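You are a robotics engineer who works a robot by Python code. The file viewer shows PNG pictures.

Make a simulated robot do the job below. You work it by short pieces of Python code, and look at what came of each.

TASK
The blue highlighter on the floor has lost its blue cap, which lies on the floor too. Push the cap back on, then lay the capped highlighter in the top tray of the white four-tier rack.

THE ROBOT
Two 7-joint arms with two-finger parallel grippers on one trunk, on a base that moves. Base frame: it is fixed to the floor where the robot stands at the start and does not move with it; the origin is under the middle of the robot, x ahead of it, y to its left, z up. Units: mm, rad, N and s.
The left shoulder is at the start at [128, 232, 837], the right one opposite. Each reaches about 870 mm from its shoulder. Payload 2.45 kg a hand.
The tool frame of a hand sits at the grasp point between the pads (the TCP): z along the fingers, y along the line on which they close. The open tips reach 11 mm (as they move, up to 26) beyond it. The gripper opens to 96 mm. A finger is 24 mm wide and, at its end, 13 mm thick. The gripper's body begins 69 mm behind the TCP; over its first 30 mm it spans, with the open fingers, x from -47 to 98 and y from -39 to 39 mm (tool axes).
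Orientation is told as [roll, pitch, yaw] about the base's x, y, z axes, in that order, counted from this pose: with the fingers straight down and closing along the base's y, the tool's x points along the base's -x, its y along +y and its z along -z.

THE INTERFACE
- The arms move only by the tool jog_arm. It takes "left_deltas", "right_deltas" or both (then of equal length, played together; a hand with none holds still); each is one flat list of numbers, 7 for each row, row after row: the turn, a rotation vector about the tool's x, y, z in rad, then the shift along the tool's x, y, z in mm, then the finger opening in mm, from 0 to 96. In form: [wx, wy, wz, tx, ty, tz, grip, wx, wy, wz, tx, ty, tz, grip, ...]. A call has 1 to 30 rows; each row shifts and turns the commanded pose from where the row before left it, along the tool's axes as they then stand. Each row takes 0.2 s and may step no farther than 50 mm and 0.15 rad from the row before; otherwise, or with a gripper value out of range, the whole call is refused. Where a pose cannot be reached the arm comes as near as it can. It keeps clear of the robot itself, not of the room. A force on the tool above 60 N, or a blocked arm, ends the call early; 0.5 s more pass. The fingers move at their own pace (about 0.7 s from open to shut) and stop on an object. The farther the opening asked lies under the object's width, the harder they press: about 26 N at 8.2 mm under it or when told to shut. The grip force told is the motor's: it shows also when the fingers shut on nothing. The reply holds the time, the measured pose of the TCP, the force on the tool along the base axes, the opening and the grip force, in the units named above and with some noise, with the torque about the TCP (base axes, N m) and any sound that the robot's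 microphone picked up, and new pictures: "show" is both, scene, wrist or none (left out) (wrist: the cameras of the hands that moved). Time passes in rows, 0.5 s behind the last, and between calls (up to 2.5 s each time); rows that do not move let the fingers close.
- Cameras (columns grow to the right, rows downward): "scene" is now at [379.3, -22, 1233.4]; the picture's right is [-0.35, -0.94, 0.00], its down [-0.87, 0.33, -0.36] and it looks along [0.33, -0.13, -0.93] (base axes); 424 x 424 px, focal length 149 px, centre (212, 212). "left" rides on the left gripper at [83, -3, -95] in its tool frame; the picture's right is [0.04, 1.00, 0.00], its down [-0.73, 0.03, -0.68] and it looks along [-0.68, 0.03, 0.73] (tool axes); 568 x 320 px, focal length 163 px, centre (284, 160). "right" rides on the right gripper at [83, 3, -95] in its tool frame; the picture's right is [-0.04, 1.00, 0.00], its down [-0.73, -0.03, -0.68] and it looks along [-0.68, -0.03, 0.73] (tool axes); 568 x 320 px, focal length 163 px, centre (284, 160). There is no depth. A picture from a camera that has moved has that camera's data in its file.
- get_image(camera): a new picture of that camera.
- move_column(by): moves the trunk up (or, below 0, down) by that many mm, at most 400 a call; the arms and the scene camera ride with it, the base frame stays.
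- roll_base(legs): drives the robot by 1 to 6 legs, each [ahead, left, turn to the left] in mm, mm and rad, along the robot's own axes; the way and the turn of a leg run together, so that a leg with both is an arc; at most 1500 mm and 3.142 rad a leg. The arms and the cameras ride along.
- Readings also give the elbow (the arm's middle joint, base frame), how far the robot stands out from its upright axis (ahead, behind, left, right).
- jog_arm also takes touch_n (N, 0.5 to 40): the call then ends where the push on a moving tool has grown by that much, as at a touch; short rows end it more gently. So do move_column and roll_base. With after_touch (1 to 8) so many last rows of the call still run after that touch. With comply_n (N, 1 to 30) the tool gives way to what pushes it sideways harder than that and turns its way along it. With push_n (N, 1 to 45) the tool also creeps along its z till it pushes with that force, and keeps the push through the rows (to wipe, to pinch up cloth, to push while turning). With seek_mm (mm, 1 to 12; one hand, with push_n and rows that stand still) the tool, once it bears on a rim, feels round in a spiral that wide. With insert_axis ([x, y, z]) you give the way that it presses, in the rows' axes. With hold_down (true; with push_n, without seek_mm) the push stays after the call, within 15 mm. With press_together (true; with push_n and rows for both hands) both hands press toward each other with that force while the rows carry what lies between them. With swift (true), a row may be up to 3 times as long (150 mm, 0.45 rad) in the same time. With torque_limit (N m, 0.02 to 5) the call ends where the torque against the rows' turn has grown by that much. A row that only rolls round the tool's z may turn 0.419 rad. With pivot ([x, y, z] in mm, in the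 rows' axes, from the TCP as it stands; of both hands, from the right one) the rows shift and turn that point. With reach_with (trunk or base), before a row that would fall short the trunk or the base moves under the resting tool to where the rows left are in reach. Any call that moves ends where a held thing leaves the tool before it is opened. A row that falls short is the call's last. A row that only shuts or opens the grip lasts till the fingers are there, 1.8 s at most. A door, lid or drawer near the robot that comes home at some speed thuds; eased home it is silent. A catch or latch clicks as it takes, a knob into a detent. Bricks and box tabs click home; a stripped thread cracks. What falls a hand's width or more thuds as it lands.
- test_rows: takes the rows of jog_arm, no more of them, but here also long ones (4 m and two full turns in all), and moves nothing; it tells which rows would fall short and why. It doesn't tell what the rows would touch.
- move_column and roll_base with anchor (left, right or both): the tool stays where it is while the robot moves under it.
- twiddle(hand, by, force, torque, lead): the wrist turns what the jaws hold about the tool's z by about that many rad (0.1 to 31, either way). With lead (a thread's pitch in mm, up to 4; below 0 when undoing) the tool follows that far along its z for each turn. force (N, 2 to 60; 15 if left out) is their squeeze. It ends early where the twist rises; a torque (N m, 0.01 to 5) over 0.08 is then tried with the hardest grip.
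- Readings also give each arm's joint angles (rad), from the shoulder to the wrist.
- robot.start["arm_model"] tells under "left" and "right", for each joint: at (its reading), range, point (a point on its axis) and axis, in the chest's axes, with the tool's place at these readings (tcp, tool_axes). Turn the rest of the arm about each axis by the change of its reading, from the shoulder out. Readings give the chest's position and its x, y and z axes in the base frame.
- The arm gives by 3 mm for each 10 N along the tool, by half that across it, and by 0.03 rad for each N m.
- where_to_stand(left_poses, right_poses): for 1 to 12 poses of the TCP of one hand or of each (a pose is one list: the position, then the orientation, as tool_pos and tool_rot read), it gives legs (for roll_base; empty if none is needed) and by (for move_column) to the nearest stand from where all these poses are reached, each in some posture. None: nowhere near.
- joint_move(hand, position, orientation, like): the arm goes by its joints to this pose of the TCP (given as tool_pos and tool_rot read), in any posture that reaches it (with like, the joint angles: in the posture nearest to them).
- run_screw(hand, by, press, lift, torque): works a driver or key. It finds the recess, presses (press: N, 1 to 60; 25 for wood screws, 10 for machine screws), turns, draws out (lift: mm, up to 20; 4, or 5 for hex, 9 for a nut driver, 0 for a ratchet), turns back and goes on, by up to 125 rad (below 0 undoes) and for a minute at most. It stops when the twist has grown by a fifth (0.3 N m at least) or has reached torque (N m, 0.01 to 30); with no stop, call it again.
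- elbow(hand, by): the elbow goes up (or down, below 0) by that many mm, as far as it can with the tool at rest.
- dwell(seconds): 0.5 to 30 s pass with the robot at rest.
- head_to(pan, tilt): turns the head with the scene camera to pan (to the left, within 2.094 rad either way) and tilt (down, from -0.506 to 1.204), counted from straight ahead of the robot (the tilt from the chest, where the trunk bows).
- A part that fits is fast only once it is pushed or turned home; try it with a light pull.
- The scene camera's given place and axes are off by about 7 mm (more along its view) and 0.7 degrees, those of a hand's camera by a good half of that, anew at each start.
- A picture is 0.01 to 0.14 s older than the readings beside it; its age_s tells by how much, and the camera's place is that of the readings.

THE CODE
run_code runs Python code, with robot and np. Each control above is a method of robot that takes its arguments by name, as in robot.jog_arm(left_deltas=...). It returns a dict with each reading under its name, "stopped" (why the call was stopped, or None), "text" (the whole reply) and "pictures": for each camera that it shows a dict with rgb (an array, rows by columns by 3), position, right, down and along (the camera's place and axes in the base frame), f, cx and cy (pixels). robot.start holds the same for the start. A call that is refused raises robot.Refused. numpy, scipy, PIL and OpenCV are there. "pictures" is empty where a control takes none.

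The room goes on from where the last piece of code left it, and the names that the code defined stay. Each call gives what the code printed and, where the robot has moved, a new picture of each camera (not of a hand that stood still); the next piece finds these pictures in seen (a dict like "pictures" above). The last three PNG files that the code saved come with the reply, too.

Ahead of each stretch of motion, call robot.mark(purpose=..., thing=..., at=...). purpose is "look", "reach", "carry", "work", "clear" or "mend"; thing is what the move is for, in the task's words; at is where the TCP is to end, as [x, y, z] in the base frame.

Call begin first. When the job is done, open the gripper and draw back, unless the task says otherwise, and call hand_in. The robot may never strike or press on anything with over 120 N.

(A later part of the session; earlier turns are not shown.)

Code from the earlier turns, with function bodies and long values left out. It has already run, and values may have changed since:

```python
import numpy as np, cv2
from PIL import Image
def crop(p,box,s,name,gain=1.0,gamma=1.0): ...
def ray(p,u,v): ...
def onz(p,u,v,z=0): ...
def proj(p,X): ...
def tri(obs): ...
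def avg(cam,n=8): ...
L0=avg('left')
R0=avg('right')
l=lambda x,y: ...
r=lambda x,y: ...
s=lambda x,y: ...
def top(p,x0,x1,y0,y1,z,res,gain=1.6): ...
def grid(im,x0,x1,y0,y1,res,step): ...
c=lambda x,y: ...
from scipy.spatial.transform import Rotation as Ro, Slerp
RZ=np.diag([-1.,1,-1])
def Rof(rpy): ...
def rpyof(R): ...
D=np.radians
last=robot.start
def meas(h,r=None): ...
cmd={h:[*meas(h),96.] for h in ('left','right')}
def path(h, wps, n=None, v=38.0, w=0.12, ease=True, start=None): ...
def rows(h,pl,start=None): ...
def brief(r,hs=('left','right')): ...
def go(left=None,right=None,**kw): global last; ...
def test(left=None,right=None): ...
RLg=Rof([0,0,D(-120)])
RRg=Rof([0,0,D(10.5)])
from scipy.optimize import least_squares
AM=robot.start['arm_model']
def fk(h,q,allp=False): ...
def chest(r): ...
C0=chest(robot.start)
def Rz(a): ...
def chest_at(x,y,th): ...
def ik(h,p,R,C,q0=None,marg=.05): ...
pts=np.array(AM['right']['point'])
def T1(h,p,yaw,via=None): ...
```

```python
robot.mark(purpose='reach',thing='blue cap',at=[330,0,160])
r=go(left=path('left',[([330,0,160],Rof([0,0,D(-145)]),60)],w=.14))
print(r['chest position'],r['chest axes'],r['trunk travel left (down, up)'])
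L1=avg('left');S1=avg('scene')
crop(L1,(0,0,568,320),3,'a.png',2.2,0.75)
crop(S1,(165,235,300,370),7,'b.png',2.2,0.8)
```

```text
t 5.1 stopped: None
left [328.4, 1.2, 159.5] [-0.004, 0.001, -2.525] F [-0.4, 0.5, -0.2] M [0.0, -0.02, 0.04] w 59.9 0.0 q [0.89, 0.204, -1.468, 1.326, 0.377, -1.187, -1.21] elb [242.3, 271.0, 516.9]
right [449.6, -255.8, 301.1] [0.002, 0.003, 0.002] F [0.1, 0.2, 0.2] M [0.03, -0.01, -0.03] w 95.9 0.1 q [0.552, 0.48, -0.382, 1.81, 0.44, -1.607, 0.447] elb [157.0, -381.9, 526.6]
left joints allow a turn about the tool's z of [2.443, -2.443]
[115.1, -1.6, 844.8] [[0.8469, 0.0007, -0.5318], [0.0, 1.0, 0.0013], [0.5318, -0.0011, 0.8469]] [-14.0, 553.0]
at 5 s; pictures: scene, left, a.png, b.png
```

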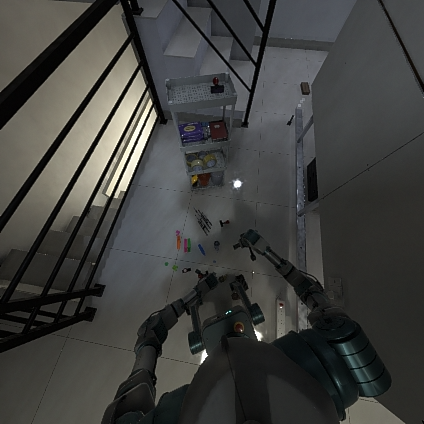

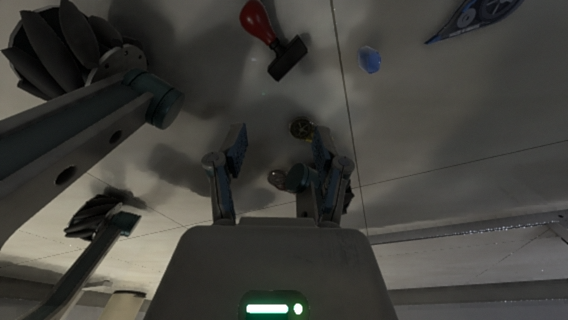

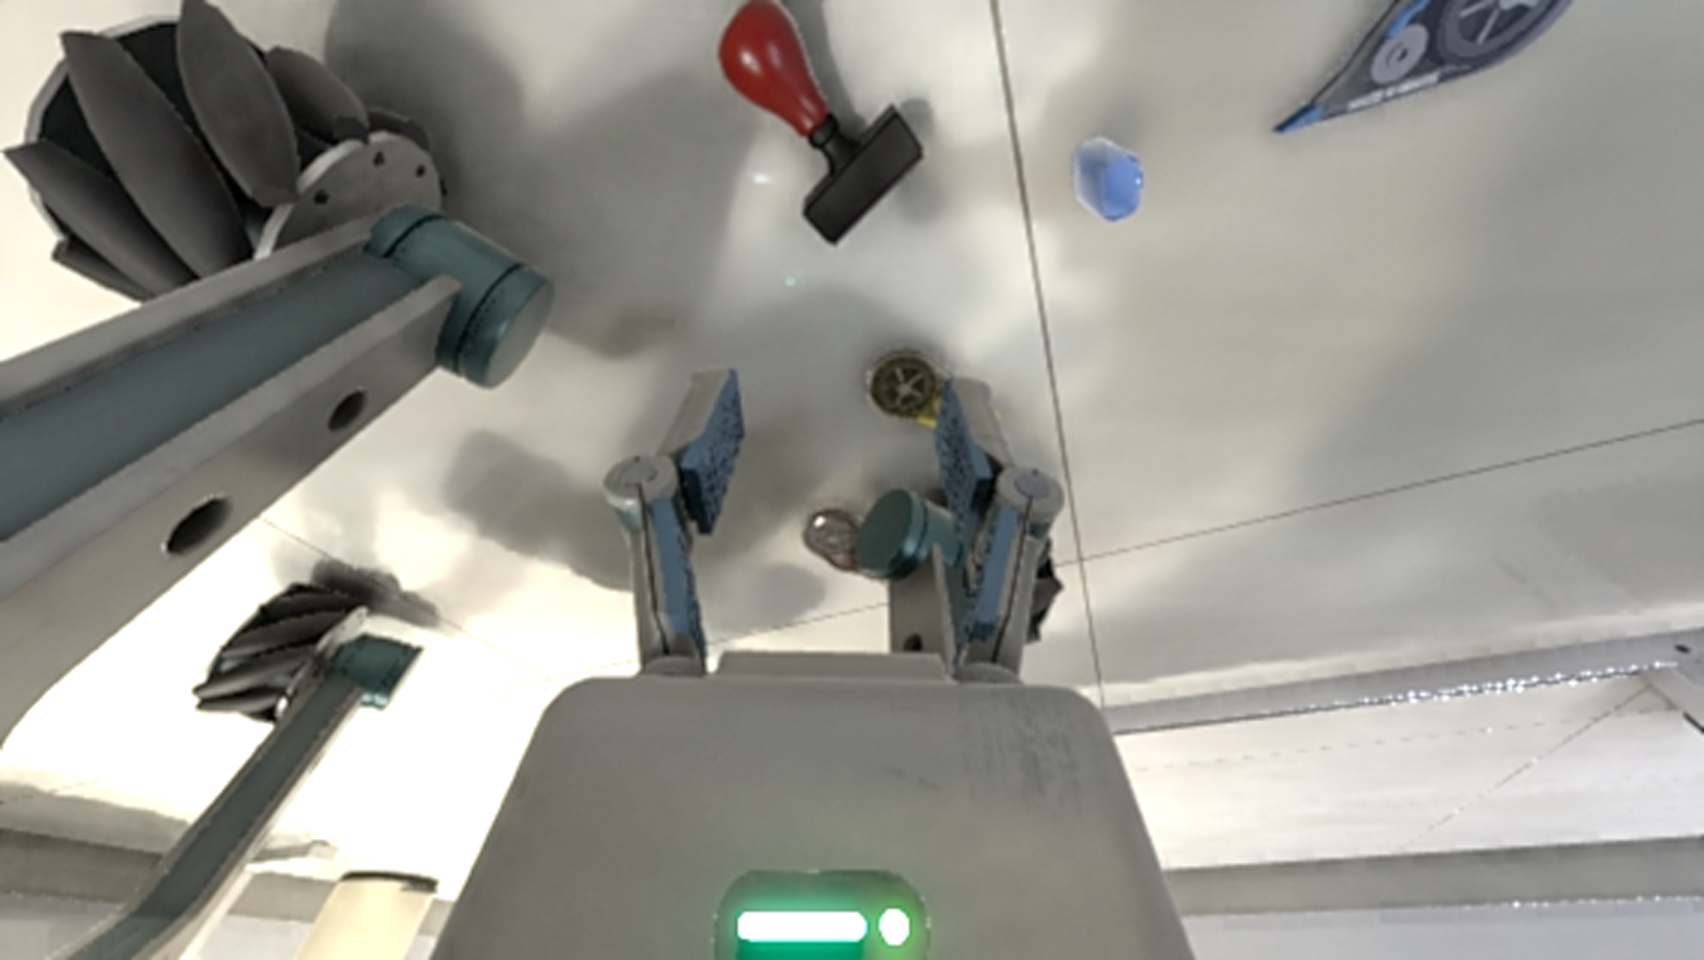

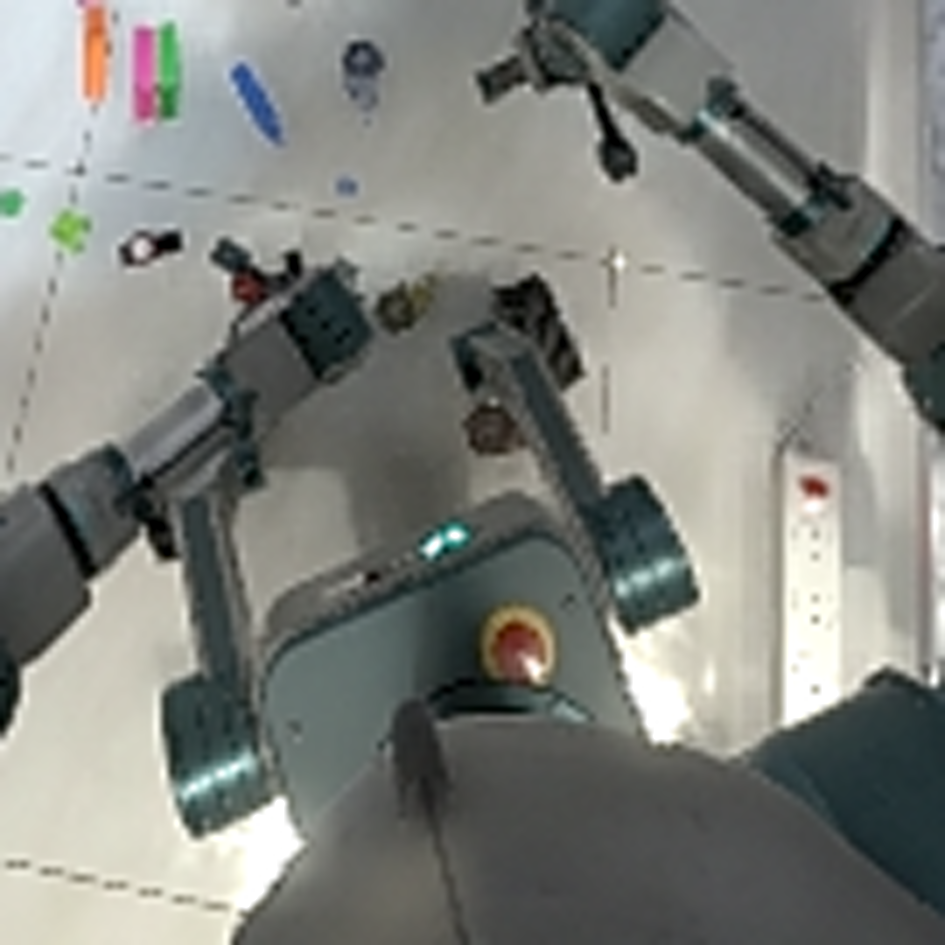

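```python
l1=lambda x,y:(L1,x/3,y/3)
s1=lambda x,y:(S1,165+x/7,235+y/7)
print('FR motor',tri([l1(885,533),s1(463,370)]))
print('FL motor',tri([l1(520,335),s1(256,460)]))
for z in (45,50,55,60): print(z,onz(*l1(885,533),z),onz(*l1(520,335),z),onz(*l1(405,678),z))
print('red tape',tri([l1(835,537),s1(490,432)]),onz(*l1(835,537),10),onz(*s1(490,432),10))
print('yellow',onz(*l1(905,385),10),onz(*s1(397,310),10),onz(*s1(437,278),6),onz(L0,100+275/4,78/4,6))
print('FR wheel',[onz(*s1(*q),55).round() for q in [(495,293),(540,275),(583,372),(560,392)]])
print('FL wheel',[onz(*s1(*q),55).round() for q in [(150,555),(172,555),(135,500)]],[onz(L0,100+q[0]/4,q[1]/4,55).round() for q in [(935,15),(1045,22)]])
print('strip',[onz(*s1(*q),28).round() for q in [(783,452),(838,452),(783,725),(840,695)]],[onz(*s1(*q),5).round() for q in [(780,450),(815,400),(778,700)]])
b=(-450.,800.,-750.,450.)
Image.fromarray(grid(top(S1,*b,10,1.2,2.2),*b,1.2,100)).save('a.png')
Image.fromarray(grid(top(L1,*b,0,1.2,2.2),*b,1.2,100)).save('b.png')
crop(L1,(345,35,395,85),18,'c.png',1.8,0.9)
```

```text
FR motor (array([ 216.791, -108.269,   49.737]), [array([-1.2,  0.2]), array([ 0.1, -0.3])])
FL motor (array([211.445, 114.219,  37.783]), [array([-2.5, -1.7]), array([ 0.5, -0.1])])
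45 [ 214.575 -113.554   45.   ] [216.926 108.78   45.   ] [-219.344  110.051   45.   ]
50 [ 218.802 -109.67    50.   ] [221.098 107.39   50.   ] [-204.824  108.631   50.   ]
55 [ 223.03  -105.785   55.   ] [225.269 106.001  55.   ] [-190.305  107.212   55.   ]
60 [ 227.257 -101.901   60.   ] [229.441 104.612  60.   ] [-175.785  105.792   60.   ]
red tape (array([ 147.807, -116.214,    1.833]), [array([-1.5,  0.1]), array([ 0.2, -0.5])]) [ 157.981 -113.454   10.   ] [ 147.144 -112.812   10.   ]
yellow [291.162 -66.098  10.   ] [287.274 -66.129  10.   ] [ 301.063 -118.646    6.   ] [ 311.879 -130.693    6.   ]
FR wheel [array([ 270., -165.,   55.]), array([ 269., -216.,   55.]), array([ 171., -219.,   55.]), array([ 163., -189.,   55.])]
FL wheel [array([175., 236.,  55.]), array([168., 217.,  55.]), array([224., 237.,  55.])] [array([279., 168.,  55.]), array([279., 213.,  55.])]
strip [array([  30., -381.,   28.]), array([  11., -433.,   28.]), array([-166., -270.,   28.]), array([-165., -332.,   28.])] [array([  26., -386.,    5.]), array([  54., -443.,    5.]), array([-158., -280.,    5.])]
at 5 s; pictures: a.png, b.png, c.png
```

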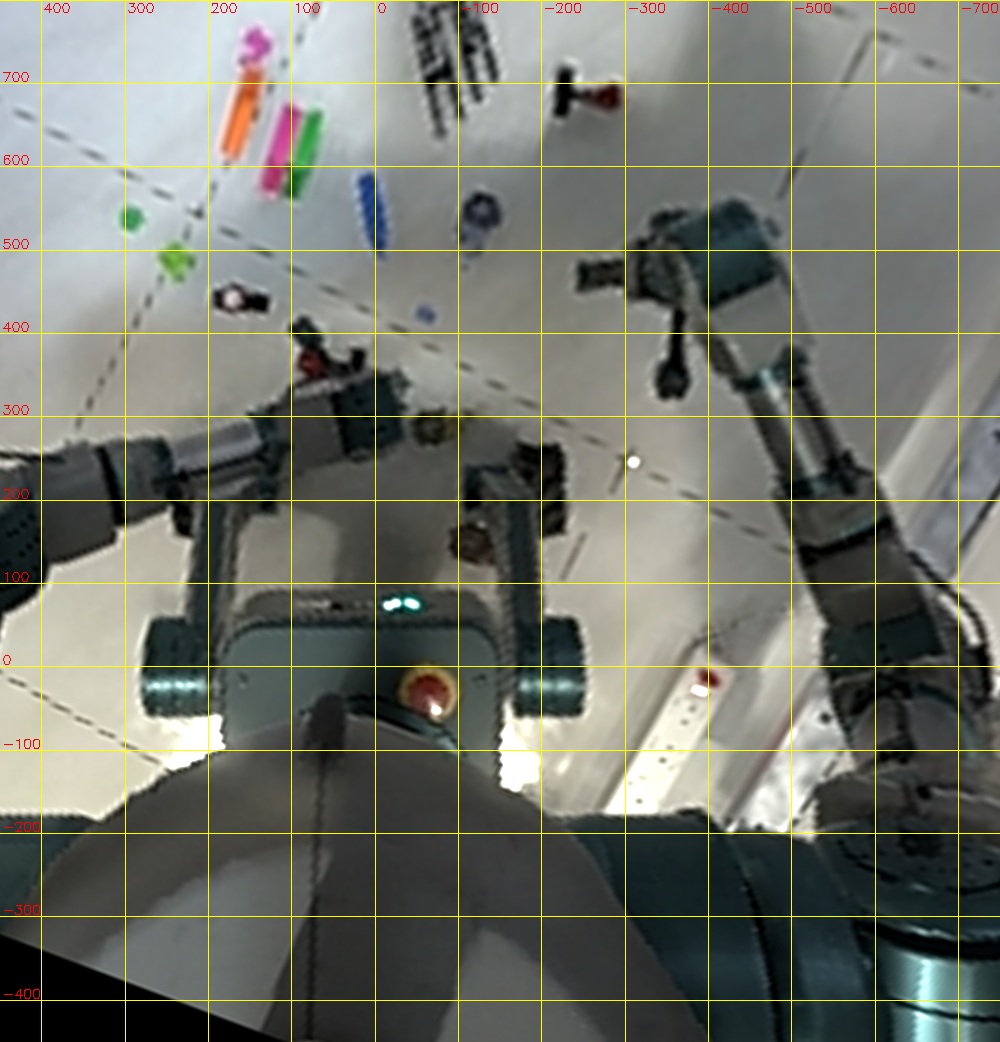

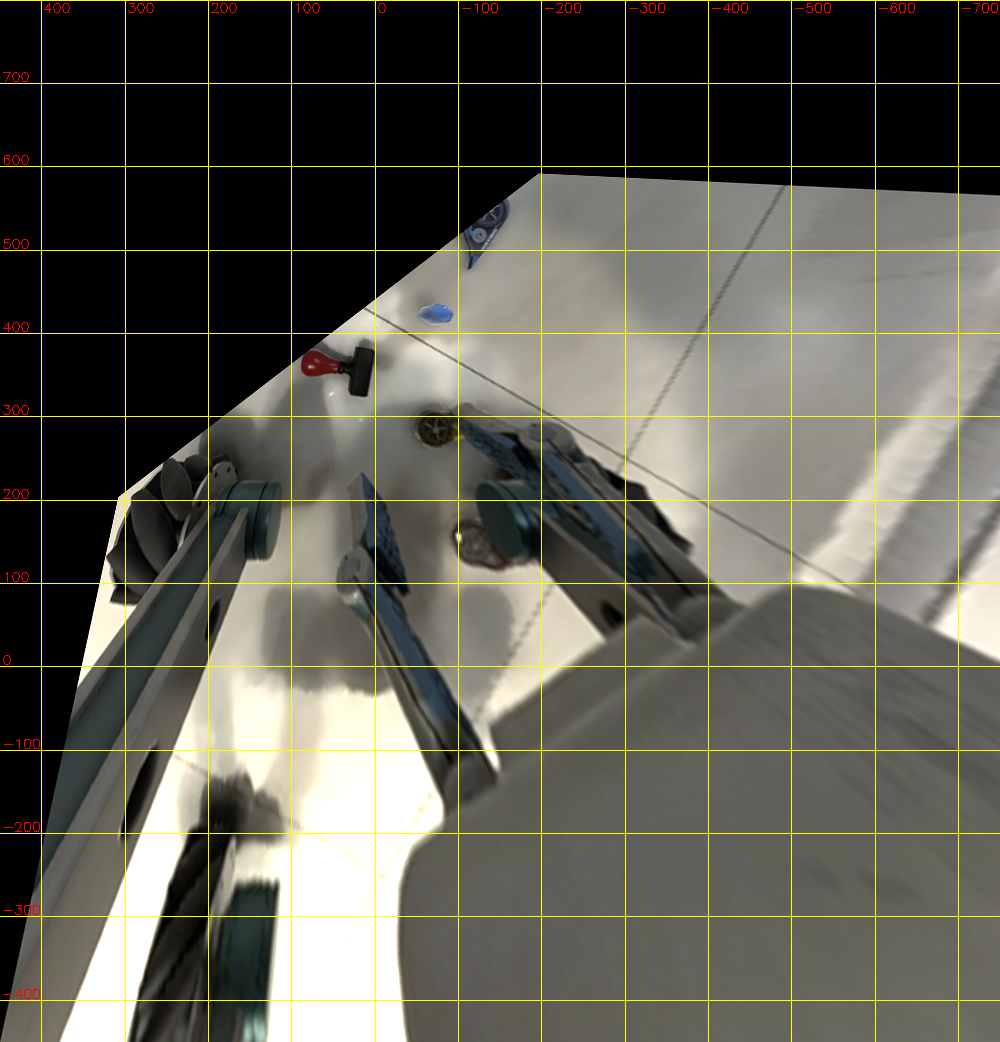

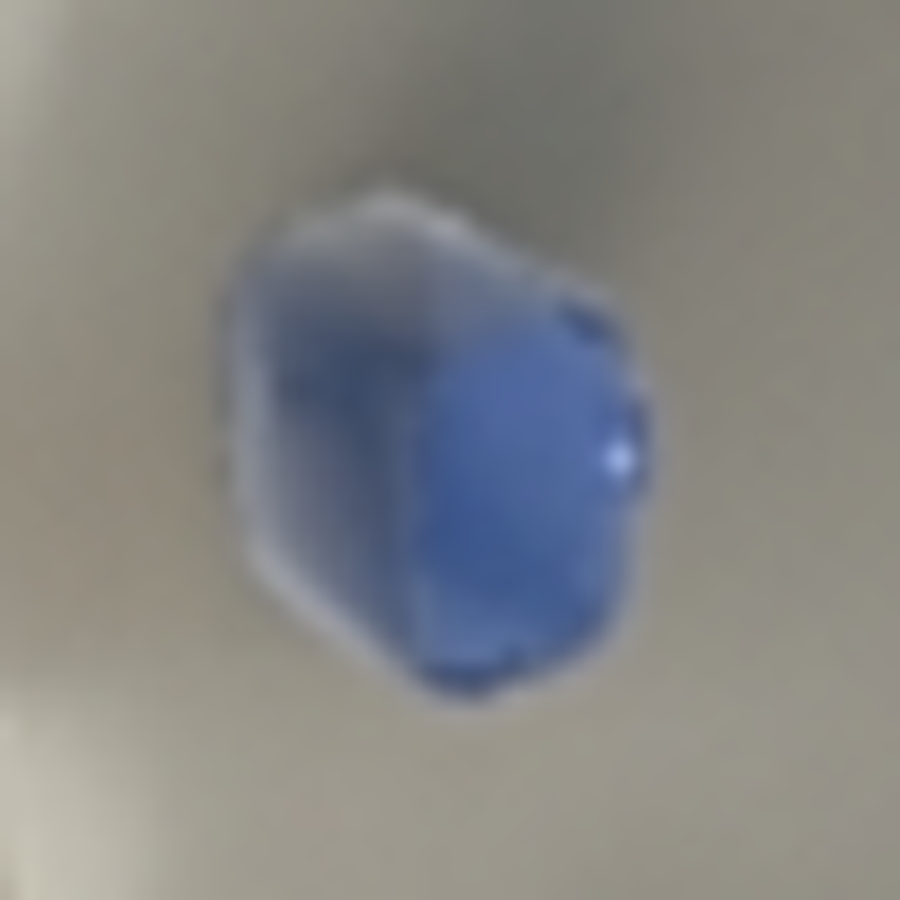

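```python
robot.mark(purpose='reach',thing='blue cap',at=[330,0,146])
r=robot.move_column(by=-14);last=r;print(r['text'])
```

```text
time_s: 6.0
left_tool_pos: [329.5, -0.3, 146.4]
left_tool_rot: [-0.002, -0.004, -2.531]
left_wrist_force: [-0.8, -0.4, -0.4]
left_moment: [0.02, -0.03, 0.0]
left_gripper_width: 59.9
left_grip_force: 0.1
left_joint angles: [0.834, 0.194, -1.342, 1.337, 0.302, -1.218, -1.3]
left_elbow: [221.7, 270.3, 491.6]
right_tool_pos: [448.6, -255.5, 286.2]
right_tool_rot: [0.002, 0.003, 0.002]
right_wrist_force: [0.5, -0.3, -0.8]
right_moment: [0.01, -0.02, -0.01]
right_gripper_width: 95.9
right_grip_force: 0.2
right_joint angles: [0.552, 0.443, -0.335, 1.827, 0.403, -1.625, 0.407]
right_elbow: [149.0, -371.0, 507.2]
trunk travel left (down, up): [0.0, 567.0]
robot x, y, heading: [1.9, -2.2, 0.005]
stands out: [510.0, 297.0, 342.0, 446.0]
chest position: [121.1, -0.5, 831.5]
chest axes: [[0.8287, 0.0007, -0.5597], [0.0, 1.0, 0.0013], [0.5597, -0.0011, 0.8287]]
head pan, tilt: [-0.36, 1.201]
at 6 s; pictures: scene, right, left
```

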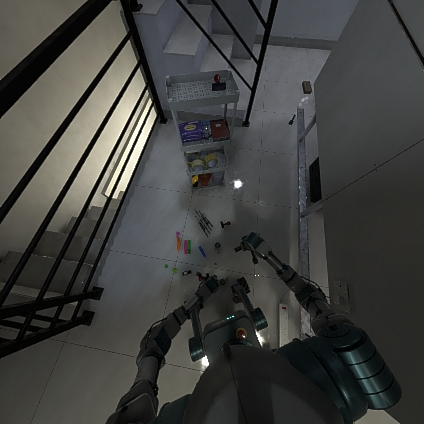

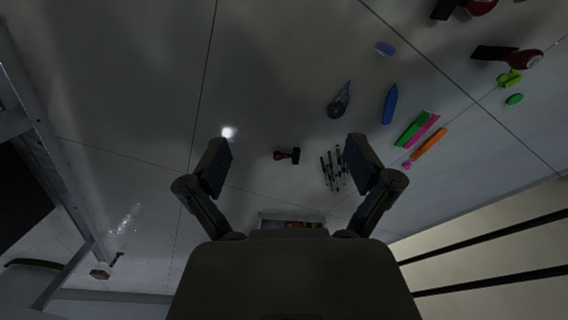

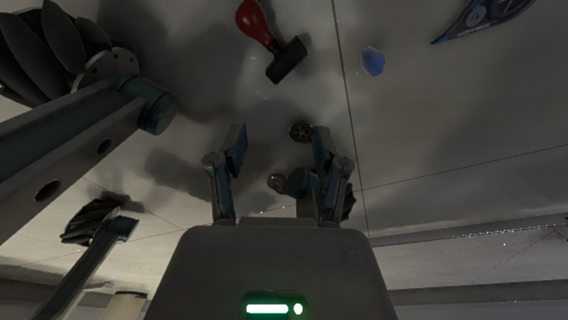

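```python
cmd['left'][:2]=meas('left');cmd['right'][:2]=meas('right')
C0=(np.array([121.1,-1.5,831.5]),chest(last)[1])
def circ(c,r): return [(c[0]+r*np.cos(a),c[1]+r*np.sin(a)) for a in np.linspace(0,6.28,12,endpoint=False)]
hull=lambda p:cv2.convexHull(np.array(p,np.float32))[:,0,:].astype(float)
OB=dict(yel=(circ((290,-68),24)+[(312,-131),(298,-125)],16),red=(circ((150,-113),24)+[(135,-178)],16),blu=(circ((551,-133),25)+[(481,-111)],16),
 st1=([(330,2),(390,2),(388,85),(355,88),(330,32)],30),st2=([(428,118),(458,118),(458,187),(428,187)],80),clip=([(465,208),(512,208),(512,252),(465,252)],20),
 mag=(circ((540,283),15),10),cap=(circ((427,-63),14),36),st3=([(660,-215),(732,-215),(732,-245),(710,-300),(675,-300),(660,-245)],30),pens=([(635,-70),(650,-120),(700,-160),(900,-50)],12),
 strip=([(32,-381),(11,-436),(-250,-285),(-215,-244)],35),wall=([(30,-420),(480,-700),(400,-900),(-100,-600)],60),body=([(492,-20),(495,-2),(595,17),(597,-8),(522,-22)],15))
def dens(p,d=6):
    o=[]
    for a,b in zip(p,np.roll(p,-1,0)):
        n=int(np.linalg.norm(b-a)/d)+1;o+=[a+(b-a)*k/n for k in range(n)]
    return np.array(o)
OP=[];OH=[];ON=[]
for k,(p,h) in OB.items():
    q=dens(hull(p));OP.append(q);OH+=[h]*len(q);ON+=[k]*len(q)
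OP=np.vstack(OP);OH=np.array(OH);ON=np.array(ON);HL=np.sqrt(55**2-(55-np.minimum(OH,55))**2)
def clear(x,y,th,full=False,skip=()):
    q=(OP-[x,y])@Rz(th)[:2,:2];a=np.abs(q)
    d=np.hypot(np.maximum(np.abs(a[:,0]-218)-HL,0),np.maximum(np.abs(a[:,1]-193)-30,0))
    m=np.hypot(np.maximum(np.abs(a[:,0]-218)-np.where(OH>60,35,24),0),np.maximum(np.abs(a[:,1]-137)-30,0))
    d=np.where(OH>22,np.minimum(d,m),d)
    for s_ in skip: d=np.where(ON==s_,999,d)
    if full: return {k:int(d[ON==k].min()) for k in OB if d[ON==k].min()<70}
    return d.min()
def sh(h,x,y,th): return np.array([x,y,0])+Rz(th)@np.array([131.5,232 if h=='left' else -232,822])
def wr(p,R): return np.array(p)-206.6*R[:,2]
for pit in (0,-15,-25):
  Wb=wr([550,-3,26],Rof([0,D(pit),D(10.5)]));Wc=wr([427,-63,42],RLg);Wr=wr([1120,-230,800],Rof([0,D(pit-5),0]))
  res=[]
  for th in range(0,50,3):
    for x in range(120,330,10):
      for y in range(-170,60,10):
        a=[np.linalg.norm(sh('left',x,y,D(th))-Wc),np.linalg.norm(sh('right',x,y,D(th))-Wb),np.linalg.norm(sh('right',x,y,D(th))-Wr)]
        if min(a)<660: res.append([x,y,th,clear(x,y,D(th)),*a])
  res=np.array(res)
  for nm,m in (('all',res[:,4:].max(1)<657),('cap+body',res[:,4:6].max(1)<657),('body',res[:,5]<655),('rack',res[:,6]<655)):
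    k=res[m];k=k[np.argsort(-k[:,3])][:3];print(pit,nm);print(k.round())
```

```text
0 all
[[ 300.  -80.   45.    6.  652.  608.  581.]
 [ 300. -100.   48.    6.  648.  609.  577.]
 [ 290. -100.   48.    5.  652.  609.  586.]]
0 cap+body
[[320. -40.   0.  25. 628. 655. 677.]
 [320. -30.   0.  15. 632. 651. 677.]
 [310. -30.   0.  15. 632. 653. 686.]]
0 body
[[280.  50.  48.  23. 719. 589. 631.]
 [290.  50.  48.  21. 715. 589. 623.]
 [320.  50.  48.  21. 707. 590. 596.]]
0 rack
[[280.  50.  48.  23. 719. 589. 631.]
 [290.  50.  48.  21. 715. 589. 623.]
 [320.  50.  48.  21. 707. 590. 596.]]
-15 all
[[320. -50.   0.  25. 624. 656. 624.]
 [320. -40.   0.  25. 628. 652. 624.]
 [310. -40.   0.  15. 628. 653. 633.]]
-15 cap+body
[[320. -40.   0.  25. 628. 652. 624.]
 [320. -50.   0.  25. 624. 656. 624.]
 [190. -50.  15.  16. 657. 650. 694.]]
-15 body
[[320. -40.   0.  25. 628. 652. 624.]
 [280.  50.  48.  23. 719. 598. 582.]
 [130.   0.  12.  22. 690. 653. 763.]]
-15 rack
[[ 320. -120.    0.   29.  600.  688.  634.]
 [ 320. -150.    6.   29.  595.  694.  615.]
 [ 310. -150.    6.   28.  595.  694.  624.]]
-25 all
[[320. -30.   0.  15. 632. 656. 587.]
 [310. -30.   0.  15. 632. 656. 597.]
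 [320. -40.   3.  13. 630. 657. 576.]]
-25 cap+body
[[190. -50.  15.  16. 657. 654. 659.]
 [310. -30.   0.  15. 632. 656. 597.]
 [320. -30.   0.  15. 632. 656. 587.]]
-25 body
[[280.  50.  48.  23. 719. 614. 549.]
 [130.   0.  12.  22. 690. 654. 728.]
 [290.  50.  48.  21. 715. 615. 540.]]
-25 rack
[[ 320. -120.    0.   29.  600.  694.  599.]
 [ 320. -150.    6.   29.  595.  701.  580.]
 [ 310. -150.    6.   28.  595.  701.  590.]]
at 6 s; pictures: none, as the robot has not moved
```

```python
from scipy import ndimage
xs=np.arange(0,341,10);ys=np.arange(-200,101,10);ths=np.arange(-9,52,3)
G=np.array([[[clear(x,y,D(t),skip=('red','strip')) for t in ths] for y in ys] for x in xs])
G2=np.array([[[clear(x,y,D(t)) for t in ths] for y in ys] for x in xs])
print(clear(2,-2,0,True))
G[3:]=G2[3:]
B=np.zeros_like(G)
for m in range(2,40,2):
    lab,_=ndimage.label(G>=m,np.ones((3,3,3)));k=lab[0,20,3]
    if k: B[lab==k]=m
X,Y,Tt=np.meshgrid(xs,ys,D(ths),indexing='ij')
def dist(h,W):
    s_=232 if h=='left' else -232
    return np.sqrt((X+131.5*np.cos(Tt)-s_*np.sin(Tt)-W[0])**2+(Y+131.5*np.sin(Tt)+s_*np.cos(Tt)-W[1])**2+(822-W[2])**2)
dc=dist('left',wr([427,-63,42],RLg))
for pit in (-15,-22):
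    db=dist('right',wr([545,-4,27],Rof([0,D(pit),D(10.5)])));dr=dist('right',wr([1115,-230,785],Rof([0,D(pit-3),0])))
    for nm,m in (('body650',db<650),('body656',db<656),('cap',dc<654),('cap+body',(dc<658)&(db<658)),('rack',dr<650),('cap+rack',(dc<654)&(dr<650))):
        sc=np.where(m,B+G*.01,-1);print(pit,nm)
        for i in np.argsort(-sc.ravel())[:3]:
            i=np.unravel_index(i,sc.shape);print('   ',X[i],Y[i],ths[i[2]],'path',B[i],'d',dc[i].round(),db[i].round(),dr[i].round(),clear(X[i],Y[i],Tt[i],True))
```

```text
{'yel': 56, 'red': 31, 'strip': 19}
-15 body650
    130 -10 15 path 16.0 d 692.0 648.0 752.0 {'yel': 32, 'blu': 56, 'st1': 52, 'cap': 17, 'strip': 24}
    140 40 6 path 16.0 d 694.0 648.0 775.0 {'yel': 22, 'blu': 66, 'st1': 43, 'st2': 47, 'cap': 17}
    130 10 12 path 16.0 d 695.0 648.0 762.0 {'yel': 26, 'blu': 61, 'st1': 46, 'cap': 16, 'strip': 44}
-15 body656
    130 -10 12 path 22.0 d 686.0 654.0 761.0 {'yel': 27, 'blu': 65, 'st1': 57, 'st2': 67, 'cap': 23, 'strip': 27}
    130 0 12 path 20.0 d 690.0 651.0 762.0 {'yel': 26, 'blu': 63, 'st1': 56, 'cap': 21, 'strip': 35}
    140 20 6 path 20.0 d 685.0 654.0 773.0 {'yel': 23, 'blu': 68, 'st1': 61, 'st2': 41, 'cap': 20, 'strip': 65}
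-15 cap
    20 -180 3 path 38.0 d 653.0 785.0 919.0 {'yel': 44, 'st1': 52, 'strip': 0}
    0 -130 -6 path 38.0 d 652.0 796.0 969.0 {'yel': 52, 'st1': 44, 'strip': 0}
    10 -140 -3 path 38.0 d 652.0 787.0 947.0 {'yel': 55, 'st1': 43, 'strip': 0}
-15 cap+body
    190 -50 15 path 14.0 d 657.0 647.0 693.0 {'blu': 24, 'st1': 16, 'st2': 16, 'cap': 19, 'strip': 18}
    200 -60 18 path 10.0 d 655.0 644.0 674.0 {'blu': 11, 'st1': 14, 'st2': 18, 'cap': 20, 'strip': 13, 'wall': 66}
    170 -50 12 path 10.0 d 657.0 657.0 722.0 {'blu': 51, 'st1': 10, 'st2': 24, 'cap': 27, 'strip': 11}
-15 rack
    220 -80 21 path 2.0 d 646.0 644.0 646.0 {'blu': 2, 'st1': 2, 'st2': 11, 'cap': 34, 'strip': 14, 'wall': 37}
    340 70 51 path 0.0 d 713.0 607.0 540.0 {'yel': 58, 'body': 61}
    340 60 51 path 0.0 d 708.0 606.0 536.0 {'yel': 65, 'body': 53}
-15 cap+rack
    220 -80 21 path 2.0 d 646.0 644.0 646.0 {'blu': 2, 'st1': 2, 'st2': 11, 'cap': 34, 'strip': 14, 'wall': 37}
    340 -80 -3 path 0.0 d 613.0 670.0 619.0 {'red': 54, 'st2': 55, 'st3': 63, 'body': 52}
    330 -80 -3 path 0.0 d 612.0 670.0 629.0 {'red': 54, 'st2': 45, 'body': 52}
-22 body650
    130 -10 15 path 16.0 d 692.0 648.0 727.0 {'yel': 32, 'blu': 56, 'st1': 52, 'cap': 17, 'strip': 24}
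    140 40 6 path 16.0 d 694.0 648.0 750.0 {'yel': 22, 'blu': 66, 'st1': 43, 'st2': 47, 'cap': 17}
    130 10 12 path 16.0 d 695.0 648.0 737.0 {'yel': 26, 'blu': 61, 'st1': 46, 'cap': 16, 'strip': 44}
-22 body656
    130 -10 12 path 22.0 d 686.0 654.0 737.0 {'yel': 27, 'blu': 65, 'st1': 57, 'st2': 67, 'cap': 23, 'strip': 27}
    140 10 6 path 22.0 d 680.0 656.0 748.0 {'yel': 23, 'st1': 51, 'st2': 36, 'cap': 22, 'strip': 57}
    130 0 12 path 20.0 d 690.0 651.0 737.0 {'yel': 26, 'blu': 63, 'st1': 56, 'cap': 21, 'strip': 35}
-22 cap
    20 -180 3 path 38.0 d 653.0 779.0 894.0 {'yel': 44, 'st1': 52, 'strip': 0}
    0 -130 -6 path 38.0 d 652.0 789.0 944.0 {'yel': 52, 'st1': 44, 'strip': 0}
    10 -140 -3 path 38.0 d 652.0 781.0 923.0 {'yel': 55, 'st1': 43, 'strip': 0}
-22 cap+body
    190 -50 15 path 14.0 d 657.0 649.0 668.0 {'blu': 24, 'st1': 16, 'st2': 16, 'cap': 19, 'strip': 18}
    200 -60 18 path 10.0 d 655.0 647.0 649.0 {'blu': 11, 'st1': 14, 'st2': 18, 'cap': 20, 'strip': 13, 'wall': 66}
    170 -50 12 path 10.0 d 657.0 658.0 697.0 {'blu': 51, 'st1': 10, 'st2': 24, 'cap': 27, 'strip': 11}
-22 rack
    200 -60 18 path 10.0 d 655.0 647.0 649.0 {'blu': 11, 'st1': 14, 'st2': 18, 'cap': 20, 'strip': 13, 'wall': 66}
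    210 -60 18 path 4.0 d 652.0 646.0 639.0 {'blu': 5, 'st1': 14, 'st2': 8, 'clip': 64, 'cap': 23, 'strip': 18, 'wall': 64}
    200 -70 18 path 4.0 d 651.0 650.0 649.0 {'blu': 19, 'st1': 4, 'st2': 18, 'cap': 29, 'strip': 4, 'wall': 57}
-22 cap+rack
    210 -60 18 path 4.0 d 652.0 646.0 639.0 {'blu': 5, 'st1': 14, 'st2': 8, 'clip': 64, 'cap': 23, 'strip': 18, 'wall': 64}
    200 -70 18 path 4.0 d 651.0 650.0 649.0 {'blu': 19, 'st1': 4, 'st2': 18, 'cap': 29, 'strip': 4, 'wall': 57}
    210 -70 18 path 4.0 d 648.0 649.0 639.0 {'blu': 13, 'st1': 4, 'st2': 8, 'clip': 67, 'cap': 32, 'strip': 9, 'wall': 54}
at 6 s; pictures: none, as the robot has not moved
```

```python
res=[]
for th in range(-6,13,2):
  for x in range(80,181,10):
    for y in range(-60,1,5):
        d=np.linalg.norm(sh('left',x,y,D(th))-wr([427,-63,42],RLg))
        if d<659: res.append((clear(x,y,D(th)),x,y,th,d))
res.sort(reverse=True)
for a in res[:8]: print(np.round(a),clear(a[1],a[2],D(a[3]),True),ik('left',[427,-63,42],RLg,chest_at(a[1],a[2],D(a[3])),q0=last['left_joint angles'],marg=.01))
def reachmap(skip,start):
    G=np.array([[[clear(x,y,D(t),skip=skip) for t in ths] for y in ys] for x in xs]);B=np.zeros_like(G)
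    i0=(np.abs(xs-start[0]).argmin(),np.abs(ys-start[1]).argmin(),np.abs(ths-start[2]).argmin())
    for m in range(2,50,2):
        lab,_=ndimage.label(G>=m,np.ones((3,3,3)));k=lab[i0]
        if k: B[lab==k]=m
    return G,B
xs=np.arange(80,401,10);ys=np.arange(-80,221,10);ths=np.arange(-3,52,3)
X,Y,Tt=np.meshgrid(xs,ys,D(ths),indexing='ij')
for skip in (('cap',),('cap','body')):
  G,B=reachmap(skip,(110,-10,0))
  for pit in (-10,-20):
    db=dist('right',wr([548,-3,27],Rof([0,D(pit),D(10.5)])));dr=dist('right',wr([1135,-210,800],Rof([0,D(pit),0])))
    for nm,m in ((('body645',db<645),('body650',db<650)) if len(skip)==1 else (('rack650',dr<650),('rack610',dr<610))):
        sc=np.where(m,B+G*.01,-1);print(pit,nm)
        for i in np.argsort(-sc.ravel())[:3]:
            i=np.unravel_index(i,sc.shape);print('   ',X[i],Y[i],ths[i[2]],'path',B[i],'d',db[i].round(),dr[i].round(),clear(X[i],Y[i],Tt[i],True,skip))
```

```text
[ 15. 170. -45.  12. 659.] {'blu': 47, 'st1': 15, 'st2': 24, 'cap': 22, 'strip': 15} (array([ 0.753, -0.309, -1.388,  0.364,  0.165, -0.703, -1.034]), np.float64(0.0))
[ 15. 180. -40.  12. 658.] {'blu': 37, 'st1': 18, 'st2': 14, 'clip': 69, 'cap': 19, 'strip': 25} (array([ 0.735, -0.306, -1.399,  0.38 ,  0.142, -0.711, -1.006]), np.float64(0.0))
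[ 13. 180. -45.  12. 656.] {'blu': 41, 'st1': 13, 'st2': 14, 'cap': 24, 'strip': 20} (array([ 0.73 , -0.273, -1.393,  0.437,  0.137, -0.734, -1.007]), np.float64(0.0))
[ 13. 170. -40.  10. 657.] {'blu': 53, 'st1': 13, 'st2': 17, 'cap': 26, 'strip': 22} (array([ 0.749, -0.283, -1.377,  0.408,  0.157, -0.722, -1.003]), np.float64(0.0))
[ 13.  80. -30.  -4. 659.] {'st1': 12, 'st2': 60, 'strip': 14} (array([ 0.885, -0.207, -1.227,  0.378,  0.33 , -0.698, -1.054]), np.float64(0.0))
[ 12. 160. -35.   8. 658.] {'yel': 62, 'blu': 66, 'st1': 12, 'st2': 20, 'cap': 32, 'strip': 24} (array([ 0.768, -0.293, -1.362,  0.378,  0.178, -0.708, -1.   ]), np.float64(0.0))
[ 11. 150. -15.   2. 658.] {'yel': 46, 'st1': 11, 'st2': 10, 'clip': 62, 'cap': 45, 'strip': 47} (array([ 0.785, -0.279, -1.328,  0.385,  0.191, -0.71 , -0.939]), np.float64(0.0))
[ 10. 170. -50.  12. 657.] {'blu': 51, 'st1': 10, 'st2': 24, 'cap': 27, 'strip': 11} (array([ 0.748, -0.274, -1.383,  0.424,  0.159, -0.728, -1.034]), np.float64(0.0))
-10 body645
    150 20 12 path 8.0 d 643.0 794.0 {'yel': 46, 'blu': 39, 'st1': 39, 'st2': 52, 'strip': 62}
    160 30 9 path 8.0 d 643.0 795.0 {'yel': 49, 'blu': 38, 'st1': 43, 'st2': 34}
    140 10 15 path 8.0 d 643.0 794.0 {'yel': 42, 'blu': 41, 'st1': 34, 'strip': 46}
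-10 body650
    150 0 12 path 8.0 d 649.0 793.0 {'yel': 46, 'blu': 43, 'st1': 59, 'st2': 52, 'strip': 45}
    150 10 12 path 8.0 d 646.0 794.0 {'yel': 46, 'blu': 41, 'st1': 49, 'st2': 52, 'strip': 54}
    150 20 9 path 8.0 d 649.0 804.0 {'yel': 39, 'blu': 49, 'st1': 51, 'st2': 44, 'strip': 66}
-20 body645
    150 10 12 path 8.0 d 644.0 758.0 {'yel': 46, 'blu': 41, 'st1': 49, 'st2': 52, 'strip': 54}
    150 30 9 path 8.0 d 643.0 768.0 {'yel': 39, 'blu': 48, 'st1': 41, 'st2': 44}
    150 20 12 path 8.0 d 641.0 758.0 {'yel': 46, 'blu': 39, 'st1': 39, 'st2': 52, 'strip': 62}
-20 body650
    150 0 12 path 8.0 d 646.0 757.0 {'yel': 46, 'blu': 43, 'st1': 59, 'st2': 52, 'strip': 45}
    150 10 12 path 8.0 d 644.0 758.0 {'yel': 46, 'blu': 41, 'st1': 49, 'st2': 52, 'strip': 54}
    150 10 9 path 8.0 d 649.0 768.0 {'yel': 40, 'blu': 51, 'st1': 61, 'st2': 43, 'strip': 57}
-10 rack650
    400 80 48 path 8.0 d 611.0 529.0 {}
    390 70 48 path 8.0 d 608.0 533.0 {}
    400 70 48 path 8.0 d 610.0 524.0 {}
-10 rack610
    400 80 48 path 8.0 d 611.0 529.0 {}
    390 70 48 path 8.0 d 608.0 533.0 {}
    400 70 48 path 8.0 d 610.0 524.0 {}
-20 rack650
    400 80 48 path 8.0 d 629.0 497.0 {}
    390 70 48 path 8.0 d 626.0 500.0 {}
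    400 70 48 path 8.0 d 628.0 492.0 {}
-20 rack610
    400 80 48 path 8.0 d 629.0 497.0 {}
    390 70 48 path 8.0 d 626.0 500.0 {}
    400 70 48 path 8.0 d 628.0 492.0 {}
at 6 s; pictures: none, as the robot has not moved
```

```python
L2=avg('left');R2=avg('right');S2=avg('scene')
def view(p,box,s,curves=(),gain=2,gamma=.8,name=None):
    im=p['rgb'][box[1]:box[3],box[0]:box[2]].astype(float)/255
    im=cv2.resize((np.clip(im*gain,0,1)**gamma*255).astype(np.float32),None,fx=s,fy=s,interpolation=cv2.INTER_CUBIC).clip(0,255).astype(np.uint8)
    for c_ in curves:
        uv=np.array([(proj(p,X)-box[:2])*s for X in c_])
        cv2.polylines(im,[(uv*16).astype(np.int32)],False,(255,255,0),1,cv2.LINE_AA,4)
    if name: Image.fromarray(im).save(name)
    return im
aa=np.linspace(0,2*np.pi,41)
def wheels(x,y,th,zc=51,R=51,rm=22):
    cs=[]
    for sx in (1,-1):
        for sy in (1,-1):
            for yy,rr in ((109,rm),(167,R),(218,R)):
                cs.append([np.array([x,y,0])+Rz(th)@[sx*218+rr*np.cos(a),sy*yy,zc+rr*np.sin(a)] for a in aa])
    return cs
view(L1,(0,0,400,260),4,wheels(1.8,-2.2,0.001),name='a.png');
def rrect(W,Tk,n=3.5):
    return np.c_[W/2*np.sign(np.cos(aa))*np.abs(np.cos(aa))**(2/n),Tk/2*np.sign(np.sin(aa))*np.abs(np.sin(aa))**(2/n)]
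def capc(x,y,a,H=36,W=24,Tk=16):
    return [np.c_[rrect(W*k,Tk*k)@Rz(a)[:2,:2].T+[x,y],np.full(41,z)] for z,k in ((0,1),(H,.9))]
print(tri([l(238,272),r if False else (R0,386.8,50),(L1,345+520/18,35+500/18)]))
cc=capc(427,-63,D(60));ims=[]
for p in (L0,R0,L1,L2,R2):
    u,v=proj(p,[427,-63,18]).astype(int);ims.append(view(p,(u-20,v-20,u+20,v+20),12,cc))
Image.fromarray(np.vstack([np.hstack(ims[:3]),np.hstack(ims[3:]+[ims[0]*0])])).save('b.png')
```

```text
(array([425.297, -63.022,  34.097]), [array([-0.,  0.]), array([ 0.8, -2.7]), array([ 3.4, -2.9])])
at 6 s; pictures: a.png, b.png
```

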